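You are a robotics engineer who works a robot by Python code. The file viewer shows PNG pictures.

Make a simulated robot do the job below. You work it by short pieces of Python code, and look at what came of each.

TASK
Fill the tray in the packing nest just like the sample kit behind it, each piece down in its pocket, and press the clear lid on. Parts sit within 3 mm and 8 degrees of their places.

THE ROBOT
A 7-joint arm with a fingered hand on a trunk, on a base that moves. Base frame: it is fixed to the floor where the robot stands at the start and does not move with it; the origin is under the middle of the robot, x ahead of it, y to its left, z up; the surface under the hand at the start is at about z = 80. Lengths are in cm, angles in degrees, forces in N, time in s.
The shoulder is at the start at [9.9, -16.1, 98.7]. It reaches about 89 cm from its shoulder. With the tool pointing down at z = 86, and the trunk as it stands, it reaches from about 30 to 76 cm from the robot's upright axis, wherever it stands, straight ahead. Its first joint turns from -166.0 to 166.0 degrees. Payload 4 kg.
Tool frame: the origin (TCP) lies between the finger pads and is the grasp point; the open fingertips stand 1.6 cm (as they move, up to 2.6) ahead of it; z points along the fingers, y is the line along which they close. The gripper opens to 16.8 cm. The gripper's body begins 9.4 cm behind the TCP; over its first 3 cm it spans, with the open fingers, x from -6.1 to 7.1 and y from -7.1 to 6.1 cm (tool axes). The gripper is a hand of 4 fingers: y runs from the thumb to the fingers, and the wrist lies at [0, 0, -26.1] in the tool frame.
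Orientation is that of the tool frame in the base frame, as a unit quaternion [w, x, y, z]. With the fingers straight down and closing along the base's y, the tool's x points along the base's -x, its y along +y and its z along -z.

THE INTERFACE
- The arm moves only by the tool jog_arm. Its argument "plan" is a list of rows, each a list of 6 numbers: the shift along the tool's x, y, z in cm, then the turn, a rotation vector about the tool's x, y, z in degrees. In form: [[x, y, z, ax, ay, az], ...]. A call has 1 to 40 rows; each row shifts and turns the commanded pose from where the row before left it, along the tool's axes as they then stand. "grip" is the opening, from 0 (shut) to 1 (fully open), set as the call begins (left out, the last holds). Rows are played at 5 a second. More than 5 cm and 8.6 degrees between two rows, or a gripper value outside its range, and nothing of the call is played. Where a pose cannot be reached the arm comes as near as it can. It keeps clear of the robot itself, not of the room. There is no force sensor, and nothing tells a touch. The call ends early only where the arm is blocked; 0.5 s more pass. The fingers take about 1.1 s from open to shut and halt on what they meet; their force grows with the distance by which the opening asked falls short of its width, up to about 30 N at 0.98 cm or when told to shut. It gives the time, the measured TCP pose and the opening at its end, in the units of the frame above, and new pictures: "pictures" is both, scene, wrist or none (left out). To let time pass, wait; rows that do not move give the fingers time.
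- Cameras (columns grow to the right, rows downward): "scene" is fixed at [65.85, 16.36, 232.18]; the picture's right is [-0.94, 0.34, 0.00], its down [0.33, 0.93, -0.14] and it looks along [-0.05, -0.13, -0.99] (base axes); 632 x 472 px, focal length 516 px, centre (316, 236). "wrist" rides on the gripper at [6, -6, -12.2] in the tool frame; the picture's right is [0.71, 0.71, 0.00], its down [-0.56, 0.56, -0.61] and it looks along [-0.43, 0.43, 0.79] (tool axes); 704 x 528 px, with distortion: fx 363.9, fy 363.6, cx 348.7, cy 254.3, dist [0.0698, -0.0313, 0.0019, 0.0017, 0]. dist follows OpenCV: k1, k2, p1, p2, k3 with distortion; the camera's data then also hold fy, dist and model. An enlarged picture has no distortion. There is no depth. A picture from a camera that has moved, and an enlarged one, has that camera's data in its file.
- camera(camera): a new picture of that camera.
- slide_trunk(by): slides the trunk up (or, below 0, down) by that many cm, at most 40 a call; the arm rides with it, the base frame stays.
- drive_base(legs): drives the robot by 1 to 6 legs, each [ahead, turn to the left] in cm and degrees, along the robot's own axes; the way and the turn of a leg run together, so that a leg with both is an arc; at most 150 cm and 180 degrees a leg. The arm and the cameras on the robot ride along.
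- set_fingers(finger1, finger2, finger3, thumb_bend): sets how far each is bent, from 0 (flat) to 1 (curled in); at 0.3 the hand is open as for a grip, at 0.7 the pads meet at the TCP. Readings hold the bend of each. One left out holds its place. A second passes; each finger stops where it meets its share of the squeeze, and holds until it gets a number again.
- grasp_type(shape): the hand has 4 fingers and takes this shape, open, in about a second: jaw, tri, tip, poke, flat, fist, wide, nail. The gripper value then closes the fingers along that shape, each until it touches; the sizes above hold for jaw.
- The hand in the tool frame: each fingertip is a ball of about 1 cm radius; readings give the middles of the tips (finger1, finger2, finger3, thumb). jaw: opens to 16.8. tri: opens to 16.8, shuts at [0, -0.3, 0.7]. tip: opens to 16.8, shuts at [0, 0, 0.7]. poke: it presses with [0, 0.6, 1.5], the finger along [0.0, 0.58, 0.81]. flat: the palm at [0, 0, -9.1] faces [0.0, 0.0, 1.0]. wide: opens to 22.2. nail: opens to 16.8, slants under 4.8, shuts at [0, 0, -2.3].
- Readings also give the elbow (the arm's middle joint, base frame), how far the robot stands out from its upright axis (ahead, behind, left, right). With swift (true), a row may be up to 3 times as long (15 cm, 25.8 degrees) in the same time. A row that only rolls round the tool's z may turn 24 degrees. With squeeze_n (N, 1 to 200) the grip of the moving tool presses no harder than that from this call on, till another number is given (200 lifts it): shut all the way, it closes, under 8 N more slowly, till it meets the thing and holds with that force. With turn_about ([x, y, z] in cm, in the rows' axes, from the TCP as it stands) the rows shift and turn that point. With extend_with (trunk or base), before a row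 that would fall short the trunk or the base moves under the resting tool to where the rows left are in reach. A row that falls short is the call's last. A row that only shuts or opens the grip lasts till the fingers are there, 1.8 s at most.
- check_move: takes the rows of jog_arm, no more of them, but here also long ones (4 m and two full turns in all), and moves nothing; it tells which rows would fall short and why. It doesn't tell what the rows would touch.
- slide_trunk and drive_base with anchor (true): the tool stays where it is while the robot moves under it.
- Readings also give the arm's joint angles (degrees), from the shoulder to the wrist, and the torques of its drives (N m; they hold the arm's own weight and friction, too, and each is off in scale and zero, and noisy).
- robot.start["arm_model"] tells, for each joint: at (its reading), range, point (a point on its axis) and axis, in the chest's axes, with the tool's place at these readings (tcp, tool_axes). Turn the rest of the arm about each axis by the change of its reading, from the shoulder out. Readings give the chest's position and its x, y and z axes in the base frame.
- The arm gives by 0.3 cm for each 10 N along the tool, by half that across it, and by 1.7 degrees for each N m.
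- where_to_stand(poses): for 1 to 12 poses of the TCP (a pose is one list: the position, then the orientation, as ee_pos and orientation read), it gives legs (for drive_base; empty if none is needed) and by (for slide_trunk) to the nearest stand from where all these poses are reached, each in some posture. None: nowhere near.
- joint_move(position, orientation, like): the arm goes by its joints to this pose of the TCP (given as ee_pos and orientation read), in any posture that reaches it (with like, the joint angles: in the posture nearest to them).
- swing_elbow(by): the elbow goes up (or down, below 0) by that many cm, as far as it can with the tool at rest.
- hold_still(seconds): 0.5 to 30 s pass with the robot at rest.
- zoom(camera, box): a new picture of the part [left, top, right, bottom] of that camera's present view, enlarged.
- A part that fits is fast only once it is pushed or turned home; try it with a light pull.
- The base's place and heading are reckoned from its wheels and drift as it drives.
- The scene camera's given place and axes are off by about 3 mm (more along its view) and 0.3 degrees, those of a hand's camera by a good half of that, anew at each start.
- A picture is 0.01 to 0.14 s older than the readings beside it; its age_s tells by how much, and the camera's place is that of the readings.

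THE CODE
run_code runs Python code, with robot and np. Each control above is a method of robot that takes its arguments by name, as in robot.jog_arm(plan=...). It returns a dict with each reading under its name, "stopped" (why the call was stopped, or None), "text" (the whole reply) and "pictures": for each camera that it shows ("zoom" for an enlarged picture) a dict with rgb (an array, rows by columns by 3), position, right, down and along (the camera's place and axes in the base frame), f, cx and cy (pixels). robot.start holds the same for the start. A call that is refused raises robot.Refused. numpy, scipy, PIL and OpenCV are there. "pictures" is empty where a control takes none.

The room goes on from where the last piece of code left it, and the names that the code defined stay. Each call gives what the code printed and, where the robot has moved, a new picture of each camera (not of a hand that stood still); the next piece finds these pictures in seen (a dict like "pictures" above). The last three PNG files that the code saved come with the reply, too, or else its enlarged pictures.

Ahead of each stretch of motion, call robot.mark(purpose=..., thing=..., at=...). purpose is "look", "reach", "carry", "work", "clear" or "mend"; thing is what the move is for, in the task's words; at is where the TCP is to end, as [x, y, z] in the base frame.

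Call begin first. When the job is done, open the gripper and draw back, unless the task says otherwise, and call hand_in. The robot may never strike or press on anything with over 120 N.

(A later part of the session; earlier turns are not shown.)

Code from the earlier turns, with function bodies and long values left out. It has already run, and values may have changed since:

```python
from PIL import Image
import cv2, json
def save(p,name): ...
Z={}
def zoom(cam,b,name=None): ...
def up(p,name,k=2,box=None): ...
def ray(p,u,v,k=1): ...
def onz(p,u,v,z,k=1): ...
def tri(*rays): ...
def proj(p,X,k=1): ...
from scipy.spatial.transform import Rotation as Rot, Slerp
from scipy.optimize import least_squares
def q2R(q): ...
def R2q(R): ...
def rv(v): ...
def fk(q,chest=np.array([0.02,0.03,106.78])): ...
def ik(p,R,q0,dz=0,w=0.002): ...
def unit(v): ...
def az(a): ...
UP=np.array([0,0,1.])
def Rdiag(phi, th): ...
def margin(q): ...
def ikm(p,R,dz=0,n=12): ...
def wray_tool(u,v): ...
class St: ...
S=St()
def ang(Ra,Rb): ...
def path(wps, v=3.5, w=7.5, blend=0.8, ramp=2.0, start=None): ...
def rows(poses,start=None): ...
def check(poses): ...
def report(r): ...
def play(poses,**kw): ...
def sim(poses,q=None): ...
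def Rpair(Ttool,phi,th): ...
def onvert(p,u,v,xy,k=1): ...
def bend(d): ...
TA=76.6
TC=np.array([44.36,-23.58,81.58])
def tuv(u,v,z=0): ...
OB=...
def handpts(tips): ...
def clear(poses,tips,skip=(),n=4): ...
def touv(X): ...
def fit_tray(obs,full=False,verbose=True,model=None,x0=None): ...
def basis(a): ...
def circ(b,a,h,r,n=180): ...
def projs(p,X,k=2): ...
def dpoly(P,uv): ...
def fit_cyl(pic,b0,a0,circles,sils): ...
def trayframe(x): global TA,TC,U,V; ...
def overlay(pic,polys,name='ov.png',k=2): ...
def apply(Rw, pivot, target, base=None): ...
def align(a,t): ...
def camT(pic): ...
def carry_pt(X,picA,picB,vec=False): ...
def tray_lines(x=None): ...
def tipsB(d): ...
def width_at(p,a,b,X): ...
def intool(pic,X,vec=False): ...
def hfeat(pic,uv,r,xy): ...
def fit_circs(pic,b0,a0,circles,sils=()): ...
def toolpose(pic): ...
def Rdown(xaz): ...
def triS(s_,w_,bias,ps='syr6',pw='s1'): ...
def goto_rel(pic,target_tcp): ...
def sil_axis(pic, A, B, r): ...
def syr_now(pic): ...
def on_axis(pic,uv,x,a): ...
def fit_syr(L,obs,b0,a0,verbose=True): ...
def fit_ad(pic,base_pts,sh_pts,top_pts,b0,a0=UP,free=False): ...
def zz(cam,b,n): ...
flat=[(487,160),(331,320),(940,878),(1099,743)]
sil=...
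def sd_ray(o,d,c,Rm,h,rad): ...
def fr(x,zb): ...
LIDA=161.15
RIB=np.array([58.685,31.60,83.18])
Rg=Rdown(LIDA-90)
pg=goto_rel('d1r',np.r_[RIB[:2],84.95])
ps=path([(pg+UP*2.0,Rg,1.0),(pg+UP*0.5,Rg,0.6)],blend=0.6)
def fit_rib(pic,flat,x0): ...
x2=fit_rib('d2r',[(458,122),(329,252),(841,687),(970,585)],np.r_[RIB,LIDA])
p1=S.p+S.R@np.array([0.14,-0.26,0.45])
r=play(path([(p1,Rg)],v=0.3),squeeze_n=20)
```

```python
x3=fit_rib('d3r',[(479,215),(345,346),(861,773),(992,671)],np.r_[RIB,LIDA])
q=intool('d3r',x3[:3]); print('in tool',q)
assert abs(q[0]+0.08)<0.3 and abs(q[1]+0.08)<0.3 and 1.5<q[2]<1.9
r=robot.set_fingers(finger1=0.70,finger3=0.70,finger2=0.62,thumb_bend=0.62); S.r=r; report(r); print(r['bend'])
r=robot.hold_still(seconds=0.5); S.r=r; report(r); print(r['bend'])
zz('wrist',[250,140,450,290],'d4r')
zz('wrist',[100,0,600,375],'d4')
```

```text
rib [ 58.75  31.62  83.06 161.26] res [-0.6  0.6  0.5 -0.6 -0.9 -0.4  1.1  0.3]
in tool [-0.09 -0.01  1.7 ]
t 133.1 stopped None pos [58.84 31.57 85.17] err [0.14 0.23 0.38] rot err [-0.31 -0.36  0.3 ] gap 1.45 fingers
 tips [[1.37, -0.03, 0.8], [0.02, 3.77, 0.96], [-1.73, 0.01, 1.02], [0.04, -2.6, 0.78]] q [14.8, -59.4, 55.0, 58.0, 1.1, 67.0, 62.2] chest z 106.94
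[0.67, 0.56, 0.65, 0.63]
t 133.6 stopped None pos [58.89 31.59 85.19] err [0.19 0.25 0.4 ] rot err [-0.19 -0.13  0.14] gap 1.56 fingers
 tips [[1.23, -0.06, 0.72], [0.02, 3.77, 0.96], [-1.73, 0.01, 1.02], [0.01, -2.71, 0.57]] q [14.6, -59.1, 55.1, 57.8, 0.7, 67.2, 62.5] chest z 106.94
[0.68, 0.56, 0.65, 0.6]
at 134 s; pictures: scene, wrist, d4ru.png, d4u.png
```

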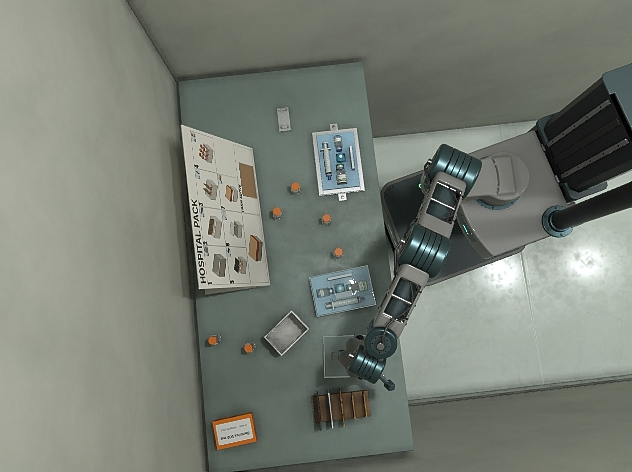

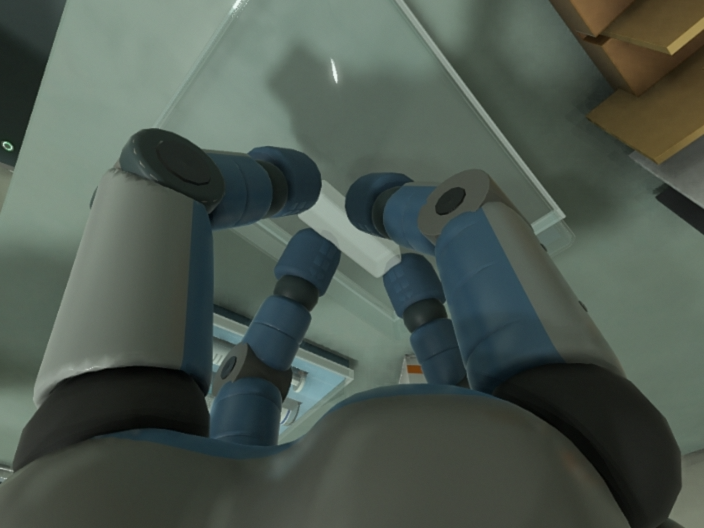

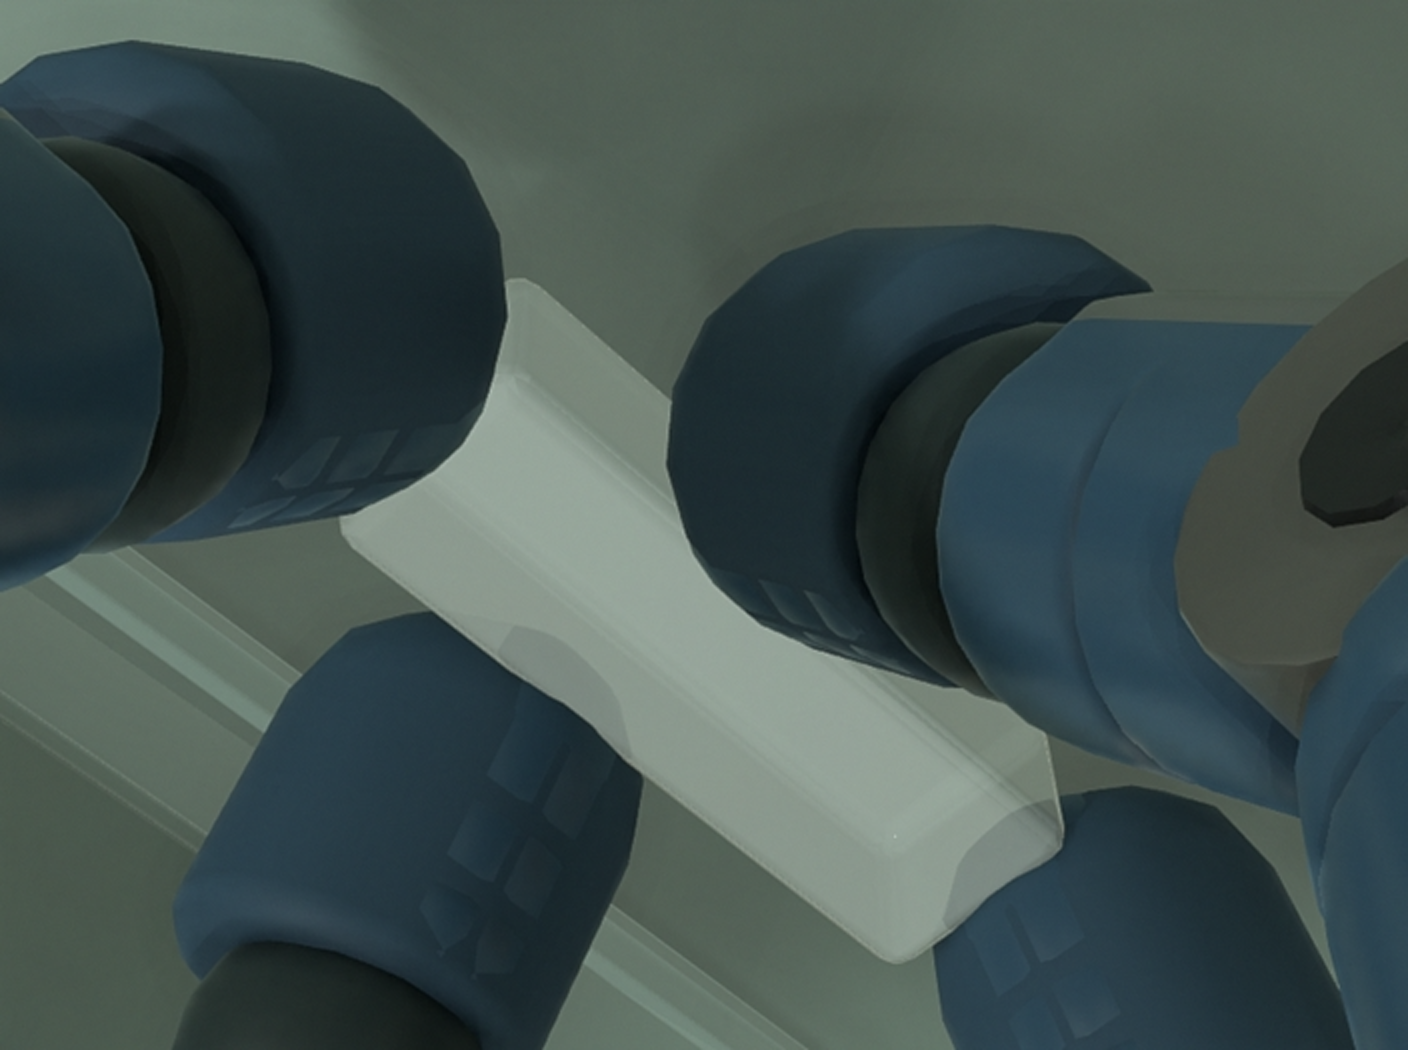

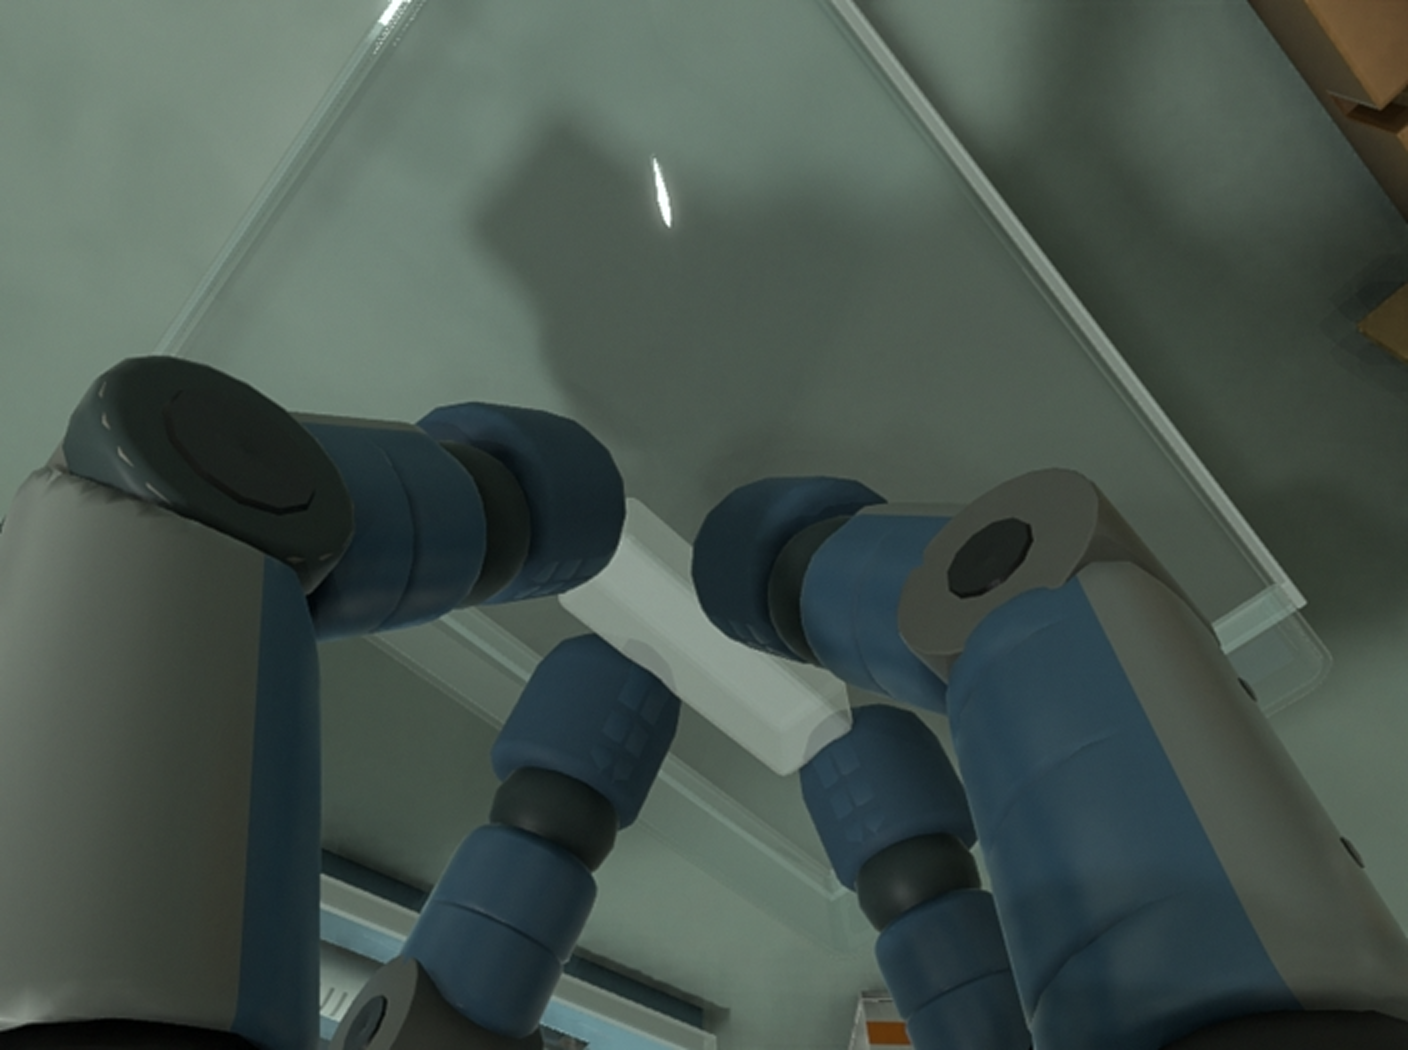

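```python
BX={'a':[500,170,600,245],'b':[150,60,250,135],'c':[350,270,450,345],'e':[200,0,300,75],'f':[370,0,470,75]}
for k,b in BX.items(): Z['d4'+k]=zoom('wrist',b)
robot.mark(purpose='carry',thing='clear lid',at=[float(x) for x in tuv(0,1.2,4.2)])
r=play(path([(S.p+UP*2.3,Rg)],v=0.7)); print(r['bend'])
for k,b in BX.items(): Z['d5'+k]=zoom('wrist',b)
zz('wrist',[250,140,450,290],'d5r')
zz('wrist',[100,0,600,375],'d5')
def sheet(names,fn,cols=2):
    ims=[np.asarray(Z[n]['rgb']).astype(np.uint8) for n in names]
    while len(ims)%cols: ims.append(np.zeros_like(ims[0]))
    Image.fromarray(np.vstack([np.hstack(ims[i:i+cols]) for i in range(0,len(ims),cols)])).save(fn)
sheet(['d4a','d5a','d4c','d5c'],'sh.png')
```

```text
t 135.2 stopped None pos [58.81 31.46 87.29] err [0.11 0.12 0.2 ] rot err [-0.09 -0.07  0.14] gap 1.4 fingers
 tips [[1.19, 0.04, 0.85], [-0.02, 3.75, 1.09], [-1.88, -0.02, 1.13], [-0.01, -2.65, 0.66]] q [14.2, -58.3, 52.8, 57.7, 0.3, 69.6, 62.5] chest z 106.94
[0.68, 0.56, 0.64, 0.62]
at 135 s; pictures: scene, wrist, d5ru.png, d5u.png, sh.png
```

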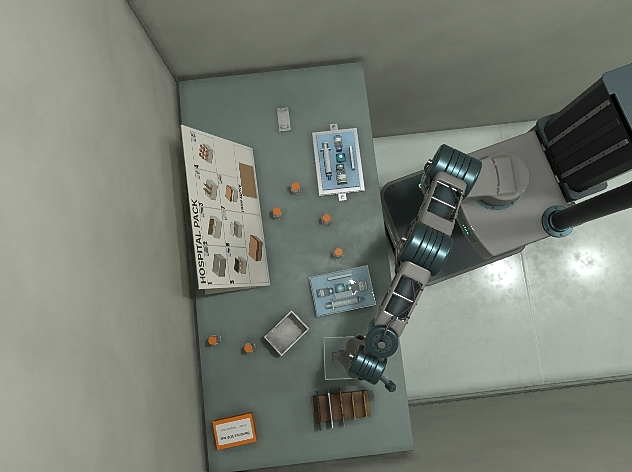

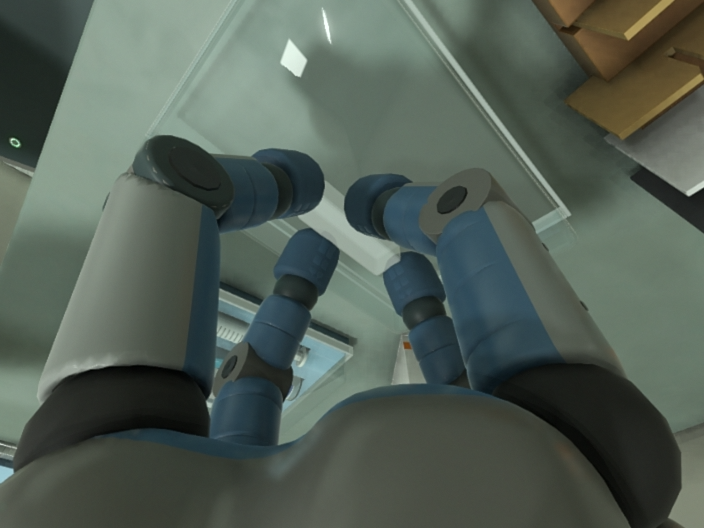

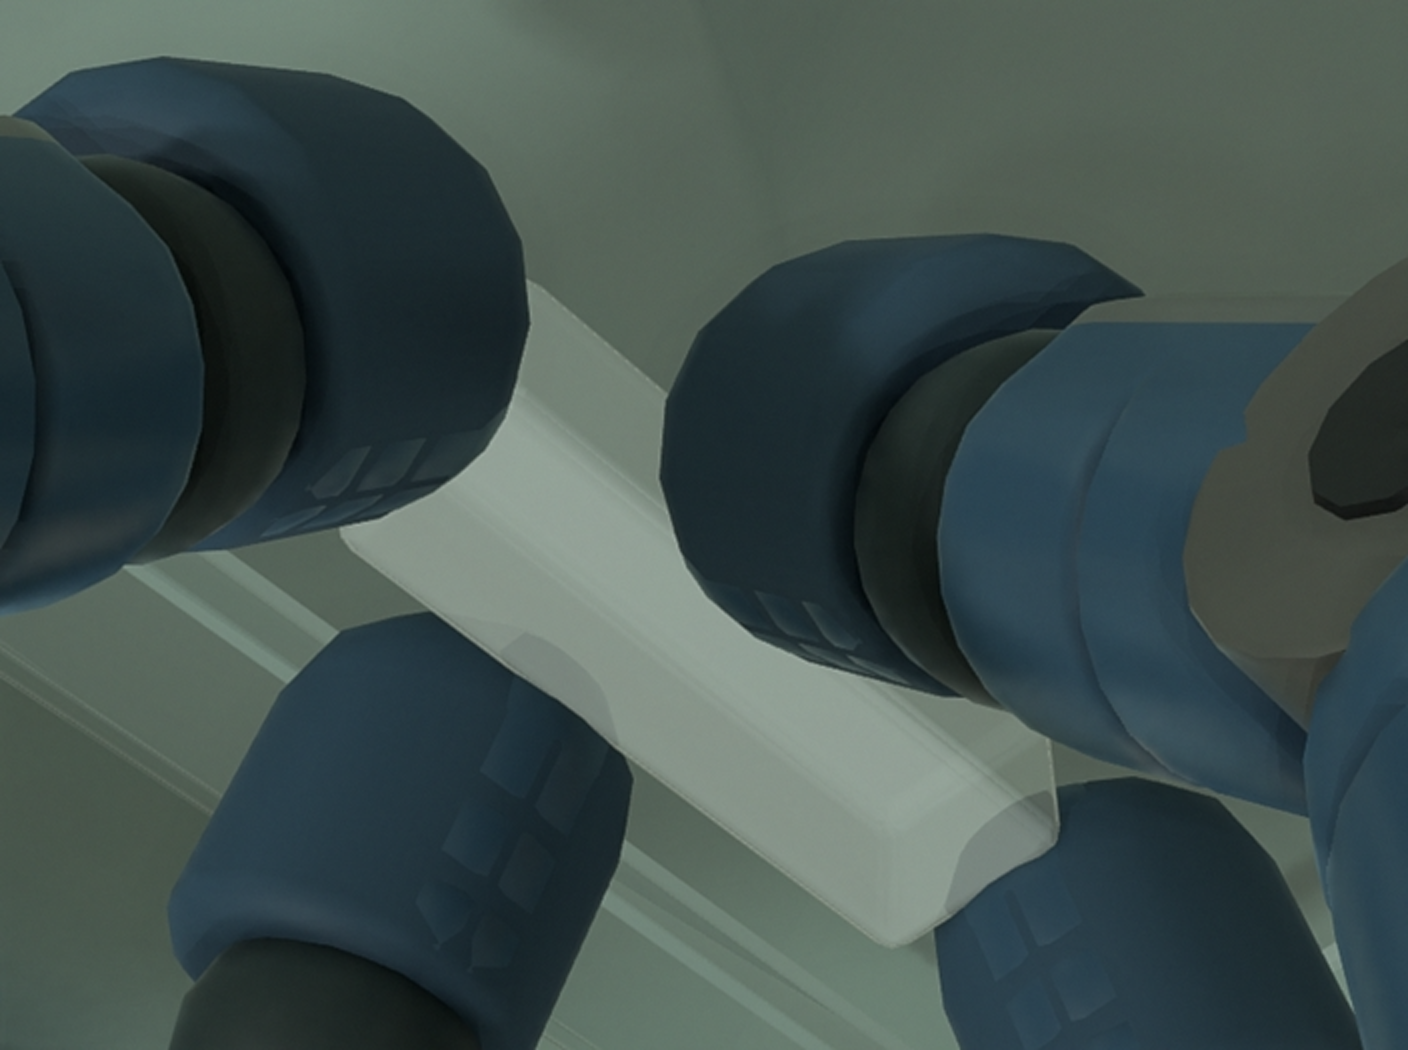

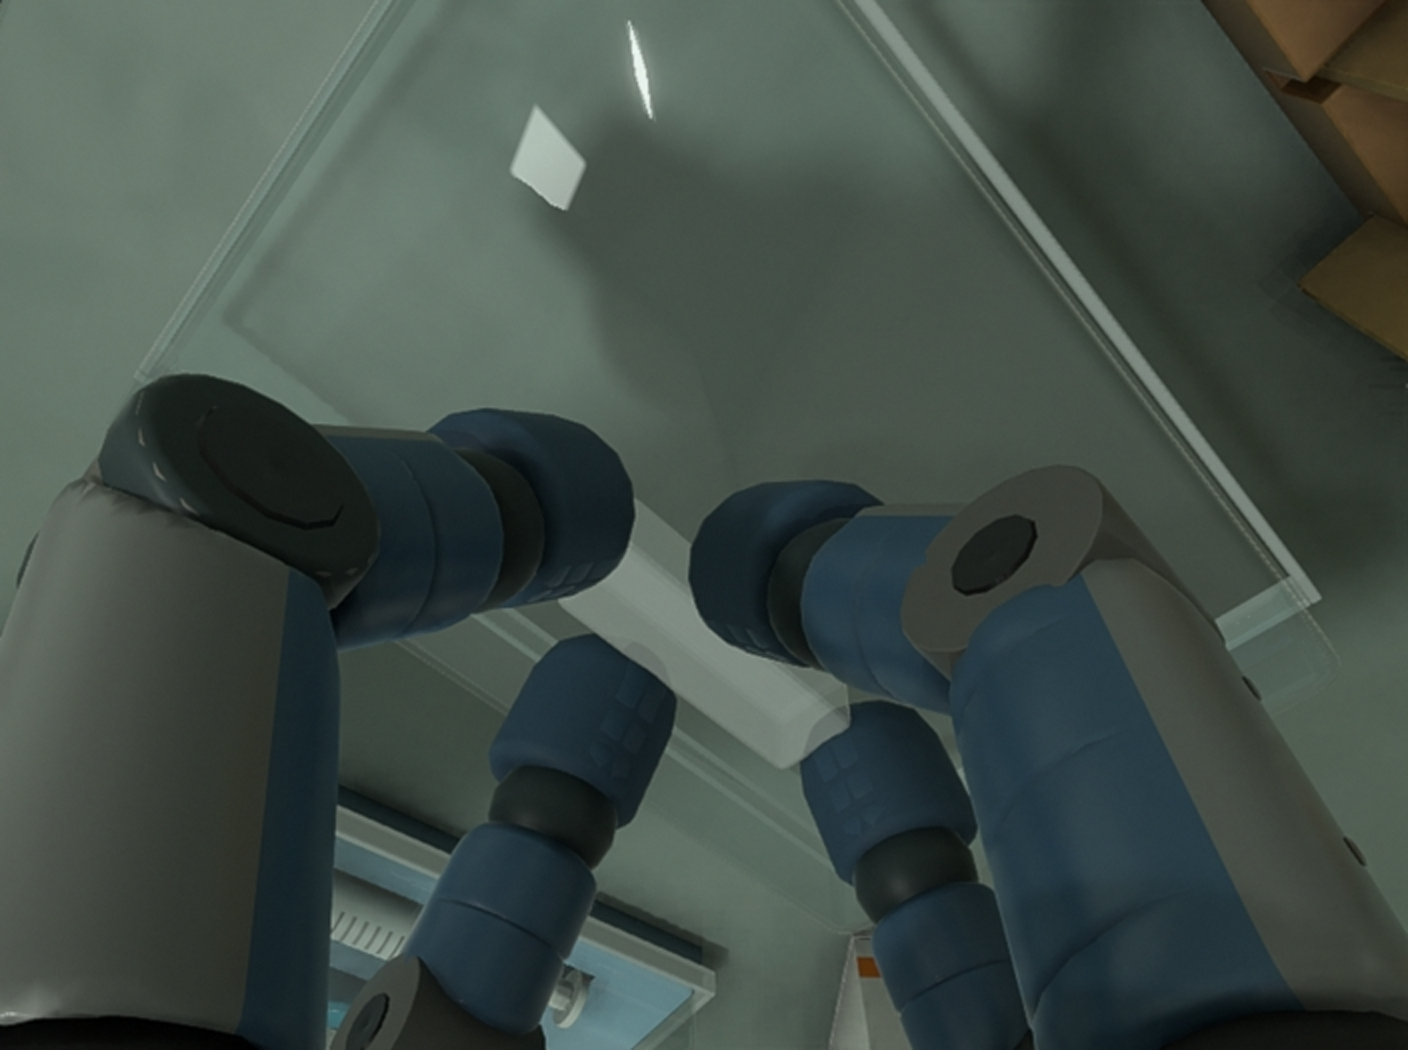

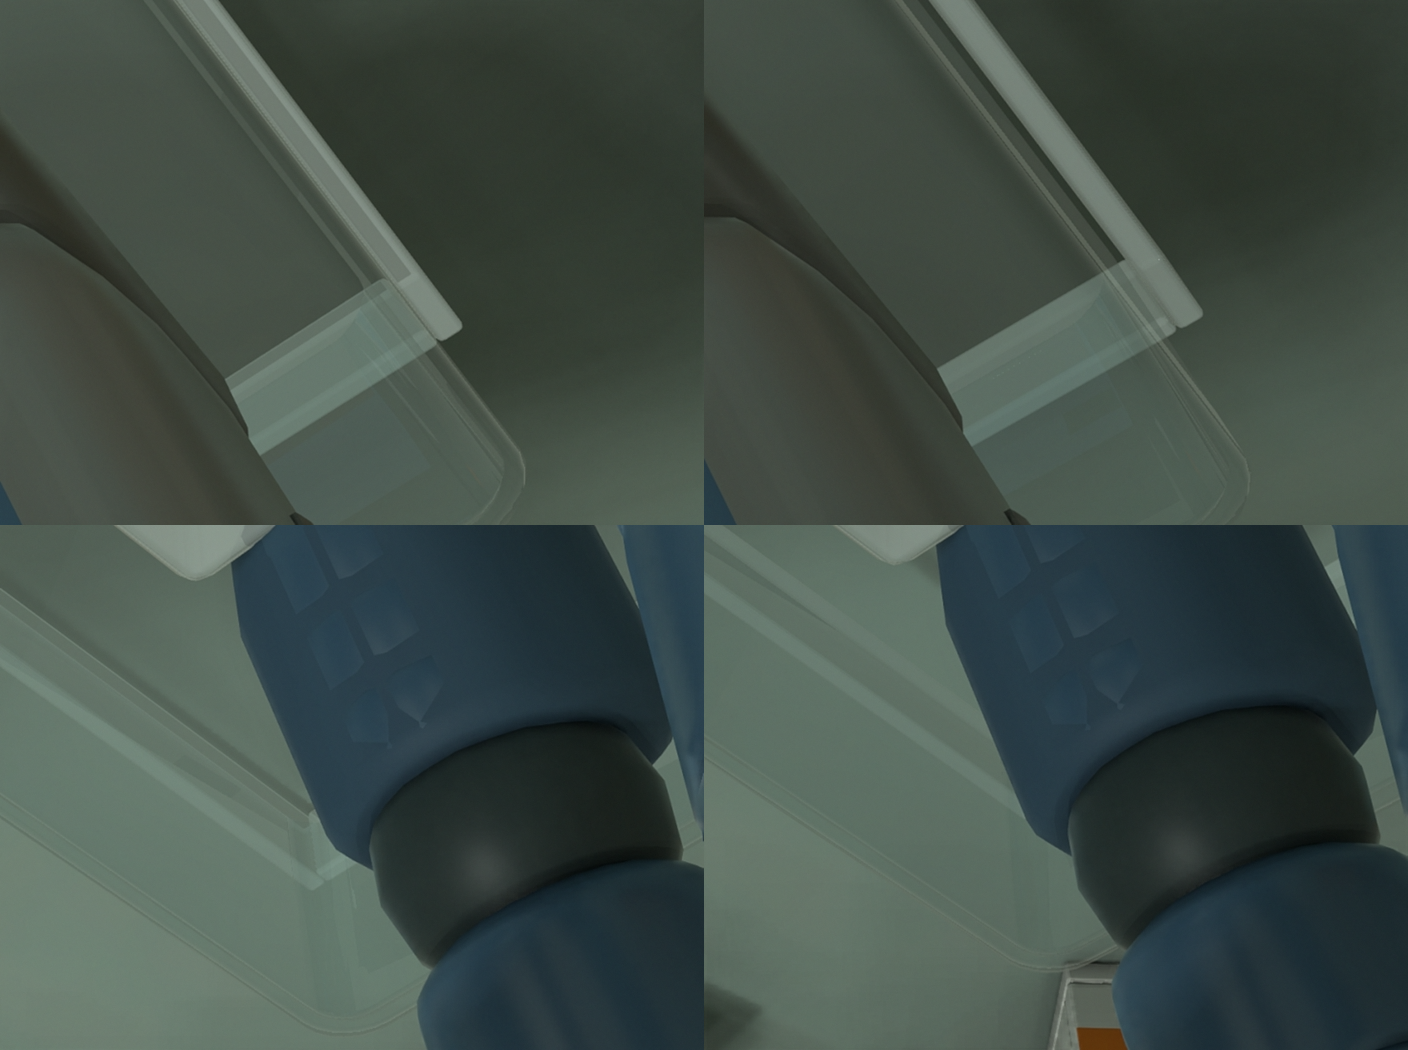

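```python
def enh(n,fn=None,k=2,sig=25,g=4.0):
    a=np.asarray(Z[n]['rgb']).astype(np.float32); a=cv2.GaussianBlur(a,(0,0),0.7)
    b=cv2.medianBlur(a.astype(np.uint8),41).astype(np.float32)
    o=np.clip(b*0.6+50+g*(a-b),0,255).astype(np.uint8)
    o=cv2.resize(o,None,fx=k,fy=k,interpolation=cv2.INTER_CUBIC)
    if fn: Image.fromarray(o).save(fn)
    return o
Z['d5L']=zoom('wrist',[120,0,320,150]); Z['d5R']=zoom('wrist',[390,0,700,260]); Z['d5F']=zoom('wrist',[220,200,440,365])
enh('d5L','e1.png'); enh('d5R','e2.png'); enh('d5F','e3.png')
```

```text
at 135 s; pictures: e1.png, e2.png, e3.png
```

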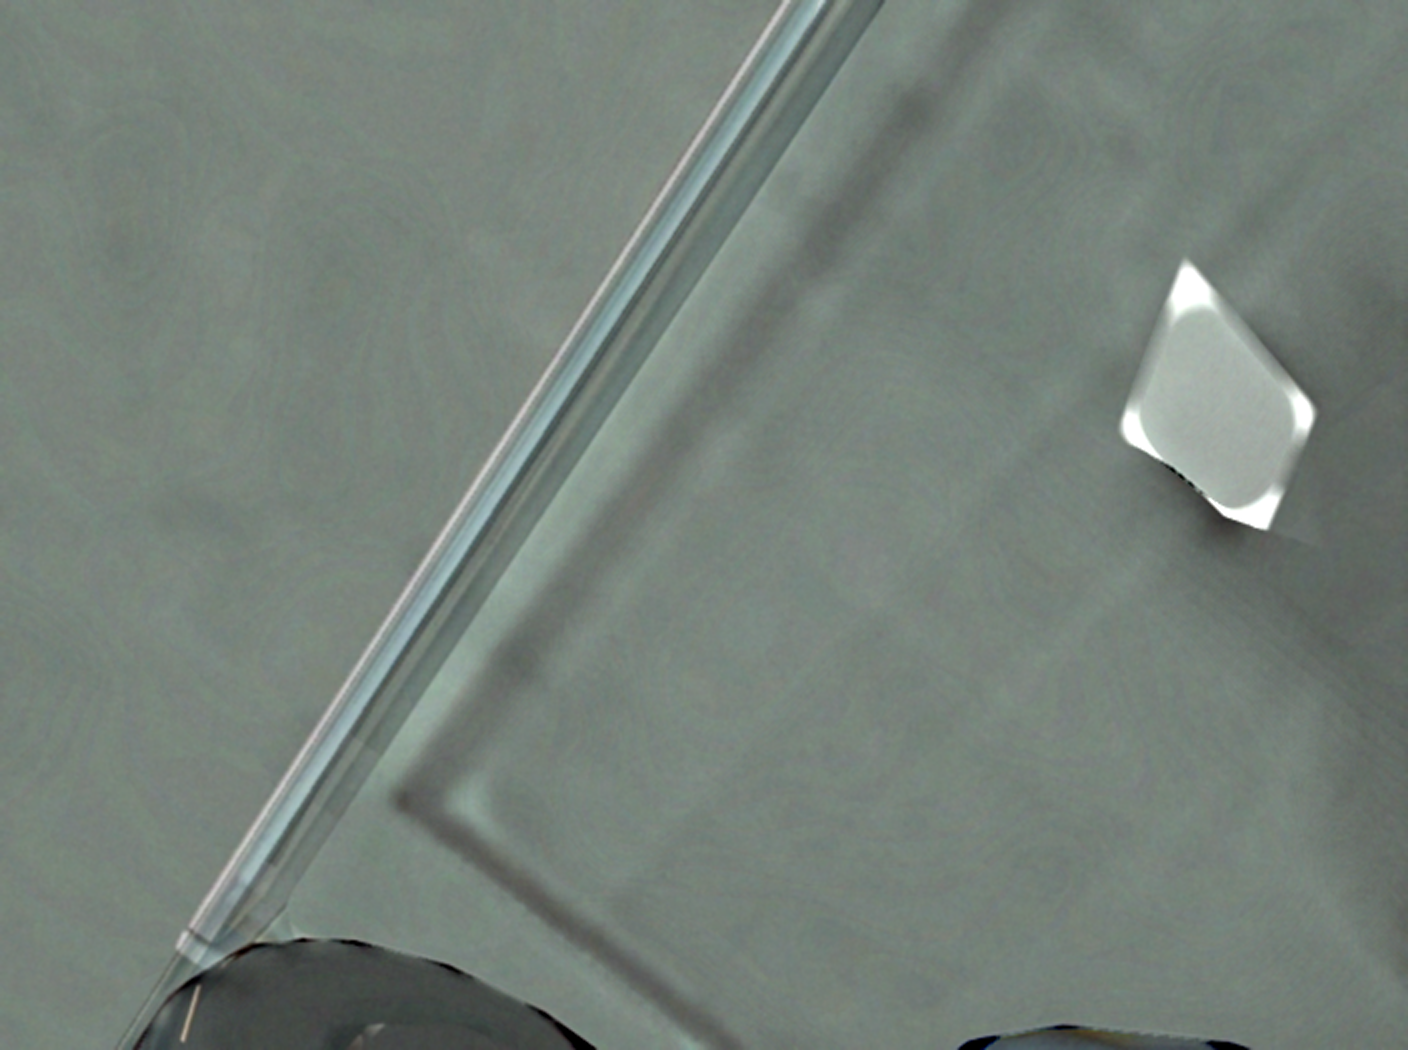

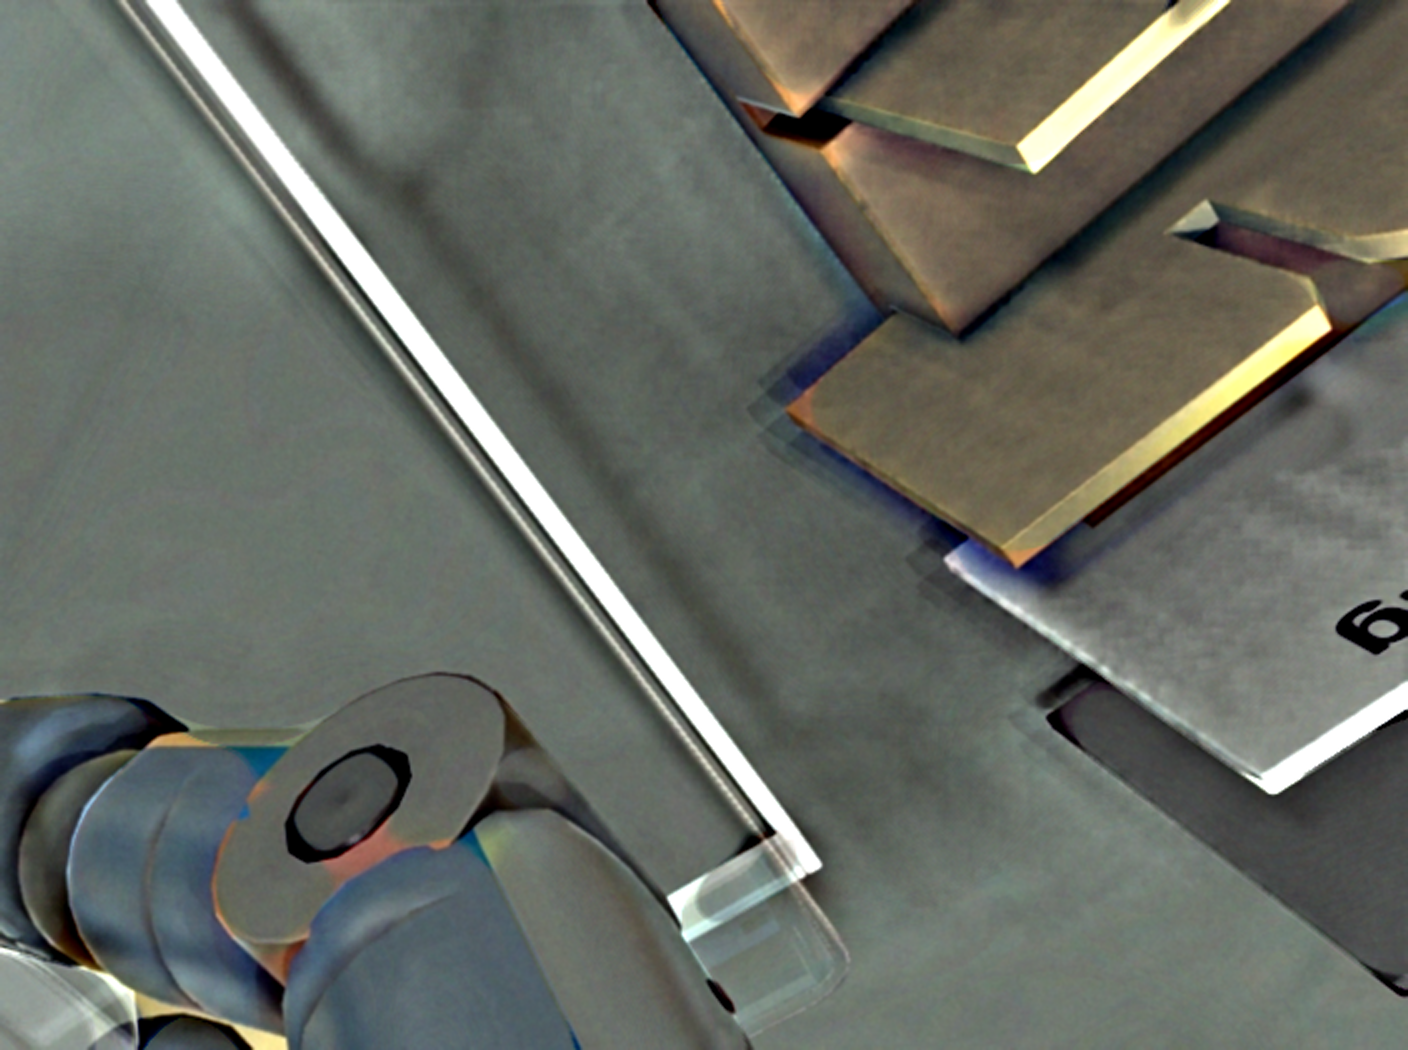

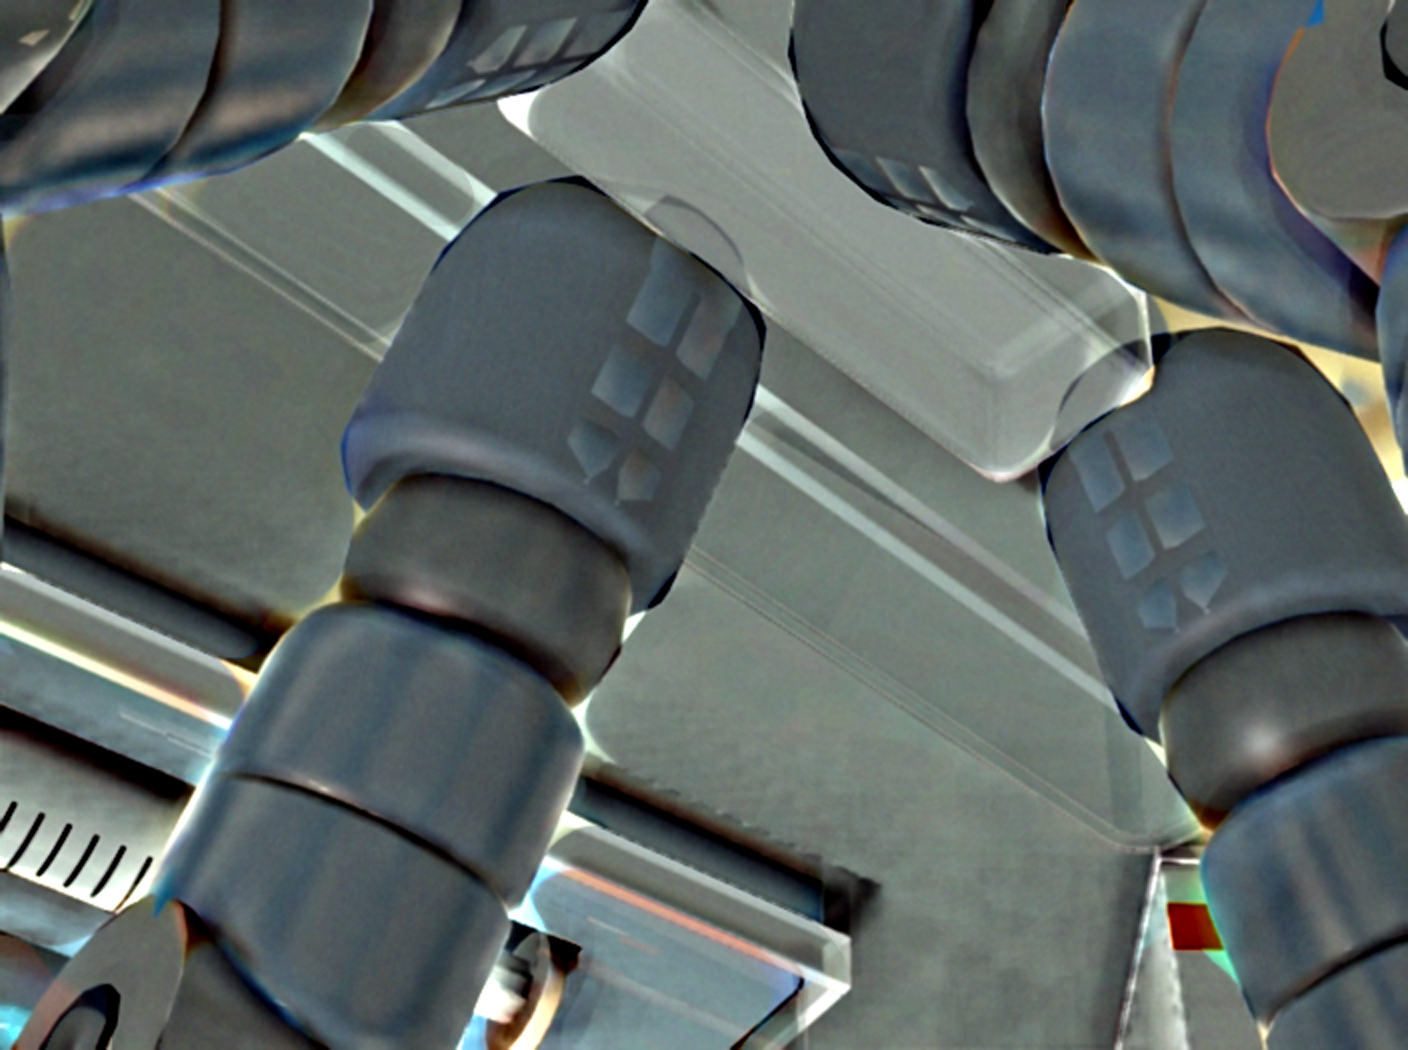

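```python
SH=dict(A=8.75,B=5.85,hs=0.78,Bd=5.62,Hd=3.12,off=1.2)
def lidR(x): return rv([x[4],x[5],0])@np.c_[az(x[3]),az(x[3]+90),UP]
def lid_res(x,obs,sh):
    c=x[:3]; Rm=lidR(x); W=lambda *q: c+Rm@np.array(q,float); A,B,hs,Bd,Hd,off=[sh[k] for k in ('A','B','hs','Bd','Hd','off')]
    LN={'sL':(W(A,-B,hs),W(A,B,hs)),'sR':(W(-A,-B,hs),W(-A,B,hs)),'sN':(W(A,-B,hs),W(-A,-B,hs)),'sF':(W(A,B,hs),W(-A,B,hs)),'dF':(W(A,Bd,Hd),W(-A,Bd,Hd))}
    PT={'cL':W(A,B,hs),'cR':W(-A,-B,hs),'cF':W(-A,B,hs),'cN':W(A,-B,hs)}
    for n,(su,sv) in zip(('f0','f1','f2','f3'),[(1,-1),(1,1),(-1,1),(-1,-1)]): PT[n]=W(su*2.3,off+sv*0.6,Hd)
    o=[]
    for pic,n,p in obs:
        oo,d=ray(Z[pic],*p,2)
        if n in PT:
            e=PT[n]-oo; e=e-d*(e@d); o+=[e@Z[pic]['right'],e@Z[pic]['down']]
        elif n in LN:
            a,b=LN[n]; m=unit(np.cross(b-a,d)); o.append((a-oo)@m)
        else:
            cc=W(0,off,Hd+0.7); t0=(cc-oo)@d; t=t0+np.linspace(-4,4,801)[:,None]; X=(oo+t*d-cc)@Rm; q=np.abs(X)-np.array([2.3,0.6,0.5])
            o.append((np.linalg.norm(np.maximum(q,0),axis=1)+np.minimum(q.max(1),0)-0.2).min())
    return np.array(o)
O1=[('d1a','cL',(233,510)),('d1a','sL',(585,0)),('d1a','sF',(885,1040)),('d1a','dF',(300,777)),('d1a','dF',(642,1048)),('d1b','cR',(1005,495)),('d1b','sN',(633,0)),('d1b','sR',(228,1048)),('d1','sN',(946,0)),('d1','sL',(306,0)),('d1','dF',(560,565))]+[('d1r',n,p) for n,p in zip(('f0','f1','f2','f3'),flat)]+[('d1r','rib',p) for p in sil]
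O4=[('d4','sN',(851,0)),('d4a','cR',(928,652)),('d4a','sN',(432,0)),('d4','sL',(384,0)),('d4','sL',(155,352)),('d4c','sF',(0,280)),('d4c','sF',(630,728)),('d4c','dF',(0,562)),('d4c','dF',(560,975))]+[('d4r','rib',p) for p in [(520,278),(640,374),(340,525),(370,562),(750,858),(897,963),(1000,903),(1064,835),(1054,770)]]
O5=[('d5L','cL',(176,945)),('d5L','sL',(783,0)),('d5L','sL',(480,470)),('d5a','cR',(1000,626)),('d5R','sN',(172,0)),('d5R','sN',(500,436)),('d5F','sF',(302,136)),('d5F','sF',(447,240)),('d5F','sF',(738,440)),('d5F','sF',(1110,702)),('d5F','dF',(130,196)),('d5F','dF',(380,362)),('d5F','dF',(687,560)),('d5F','dF',(1090,826))]+[('d5r','rib',p) for p in [(560,297),(650,375),(340,533),(370,568),(750,848),(893,947),(1000,885),(1058,825),(1053,770)]]
ks=['A','B','hs','Bd','Hd','off']; pr=np.array([SH[k] for k in ks])
def fj(y):
    sh=dict(zip(ks,y[:6])); 
    return np.r_[lid_res(np.r_[y[6:10],0,0],O1,sh),lid_res(np.r_[y[10:14],0,0],O4,sh),(y[:6]-pr)*[0.3,0.3,0.3,0.05,0.1,0.1]]
s=least_squares(fj,np.r_[pr,59.05,32.72,80.05,161.15,59.5,32.3,80.05,161.15],diff_step=1e-5); print(s.x.round(3)); print(s.fun.round(2))
SH=dict(zip(ks,s.x[:6]))
def fit_lid(obs,x0,verbose=True):
    s=least_squares(lid_res,x0,args=(obs,SH),x_scale=[1,1,1,5,5,5]); 
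    if verbose: print('lid',s.x.round(2),'res',s.fun.round(2))
    return s.x
xa=fit_lid(O1,np.r_[s.x[6:10],0.01,0.01]); xb=fit_lid(O4,np.r_[s.x[10:14],0.01,0.01]); x5=fit_lid(O5,np.r_[59.5,32.3,82,161,0.01,0.01])
for nm,x in (('d4',xb),('d5',x5)): print(nm,'centre in tool',intool(nm,x[:3]),'normal in tool',intool(nm,lidR(x)[:,2],True).round(3),'e1',intool(nm,lidR(x)[:,0],True).round(3))
```

```text
[  8.78   5.86   0.78   5.43   3.15   1.19  59.07  32.71  80.   161.27  59.73  32.12  79.98 161.48]
[ 0.    0.01  0.01  0.    0.03  0.03  0.01 -0.02 -0.   -0.   -0.01 -0.02 -0.05  0.01 -0.01 -0.01  0.01  0.01 -0.01  0.01 -0.01 -0.    0.    0.
  0.   -0.   -0.01 -0.01 -0.02 -0.01  0.01  0.01  0.01 -0.02 -0.02  0.    0.01  0.   -0.01 -0.01  0.01  0.01  0.01  0.03 -0.02  0.01 -0.01 -0.05
  0.05  0.   -0.   -0.01 -0.    0.   -0.01  0.03 -0.01 -0.    0.01  0.   -0.   -0.01  0.   -0.  ]
lid [ 59.07  32.72  80.   161.26   0.07   0.04] res [ 0.    0.01  0.    0.    0.03  0.03  0.01 -0.02 -0.   -0.01 -0.01 -0.02 -0.05  0.01 -0.   -0.    0.01  0.01 -0.01  0.01 -0.01  0.    0.    0.
  0.    0.   -0.02 -0.01 -0.02 -0.01  0.01  0.01  0.01 -0.02 -0.02  0.    0.01  0.   -0.01]
lid [ 59.73  32.12  79.99 161.48  -0.03   0.02] res [-0.01  0.01  0.    0.01  0.03 -0.02  0.01 -0.01 -0.05  0.05  0.   -0.   -0.01 -0.    0.   -0.01  0.03 -0.01 -0.  ]
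lid [ 59.68  32.45  82.03 161.59   4.97   0.42] res [-0.01  0.01 -0.01 -0.   -0.01 -0.   -0.   -0.    0.01  0.03 -0.   -0.    0.01  0.02 -0.02 -0.02  0.02  0.02 -0.    0.02  0.   -0.    0.   -0.02
 -0.01]
d4 centre in tool [0.82 0.56 5.07] normal in tool [-0.    0.01 -1.  ] e1 [-0.   -1.   -0.01]
d5 centre in tool [1.09 0.46 5.08] normal in tool [-0.08  0.04 -1.  ] e1 [-0.01 -1.   -0.04]
at 135 s; pictures: none, as the robot has not moved
```

```python
Rlt=np.c_[az(TA+180),az(TA+270),UP]
R5=lidR(x5); D=Rlt@R5.T; Rt=D@S.R
off5=S.R.T@(x5[:3]-S.p); Rl_tool=S.R.T@R5
pT=lambda h: TC+UP*h-Rt@off5
Rlev=np.c_[az(x5[3]),az(x5[3]+90),UP]@R5.T@S.R
sl=Slerp([0,1],Rot.from_matrix([Rlev,Rt])); Rs_=lambda t: sl(t).as_matrix()
ph=pT(2.9); print(ph)
ps=path([(S.p+np.array([-0.3,-0.8,5.5]),Rlev,1.6),(np.array([54.5,21,95.]),Rs_(0.12),2.8),(np.array([46.5,-15,94.6]),Rs_(0.9),3.2),(ph+np.array([0.1,0.5,2.6]),Rt,2.4),(ph,Rt,1.2)],w=6.5,blend=1.2,ramp=2.5)
def lid_clear(ps,skip=('lid','lrib')):
    g=np.array([[a,b,0] for a in np.linspace(-8.8,8.8,13) for b in np.linspace(-5.9,5.9,9)]); res={}
    for k,(p,R) in enumerate(ps):
        X=p+R@off5+g@(R@Rl_tool).T
        for nm,(c,hu,hv,yaw,top) in OB.items():
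            if nm in skip: continue
            Dd=X-np.r_[c,0]; d=np.linalg.norm(np.maximum(np.c_[np.abs(Dd@az(yaw))-hu,np.abs(Dd@az(yaw+90))-hv,X[:,2]-top],0),axis=1).min()
            if nm not in res or d<res[nm][0]: res[nm]=(round(float(d),2),k)
    return sorted(res.items(),key=lambda x:x[1][0])[:12]
print(len(ps),lid_clear(ps),sim(ps)); t=check(ps); print(t)
assert 'every row' in t and len(ps)<=40
r=play(ps); print(r['bend'])
Z['d6L']=zoom('wrist',[120,0,320,150]); Z['d6R']=zoom('wrist',[390,0,700,260]); Z['d6F']=zoom('wrist',[220,200,440,365]); Z['d6a']=zoom('wrist',BX['a']); Z['d6r']=zoom('wrist',[250,140,450,290])
zz('wrist',[100,0,600,375],'d6')
zz('scene',[290,110,410,200],'tray9')
```

```text
[ 44.7  -24.43  89.78]
28 [('adapter', (0.65, 27)), ('leaf', (0.9, 27)), ('gv', (1.05, 27)), ('bv', (1.45, 27)), ('sy', (1.65, 27)), ('tray', (2.87, 27)), ('br', (2.97, 0)), ('o3', (3.02, 21)), ('nest', (3.5, 27)), ('o4', (3.57, 17)), ('white', (3.58, 0)), ('rack', (3.61, 0))] (array([ 82., -68.,  16., 113.,  -3.,  46., -88.]), np.float64(0.0))
every row is in reach
fingertips at the last pose, as now bent (base frame): [[43.7, -23.9, 89.1], [45.8, -20.5, 89.0], [46.7, -24.7, 89.0], [44.2, -26.8, 89.2]]
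t 141.1 stopped None pos [ 44.84 -24.16  89.97] err [0.14 0.27 0.19] rot err [-0.26  0.12 -0.35] gap 1.36 fingers
 tips [[1.23, -0.04, 0.71], [-0.02, 3.75, 1.09], [-1.88, -0.02, 1.13], [-0.01, -2.65, 0.66]] q [81.5, -67.9, 15.9, 113.5, -2.3, 46.0, -87.6] chest z 107.15
[0.69, 0.56, 0.64, 0.62]
at 141 s; pictures: scene, wrist, d6u.png, tray9u.png
```

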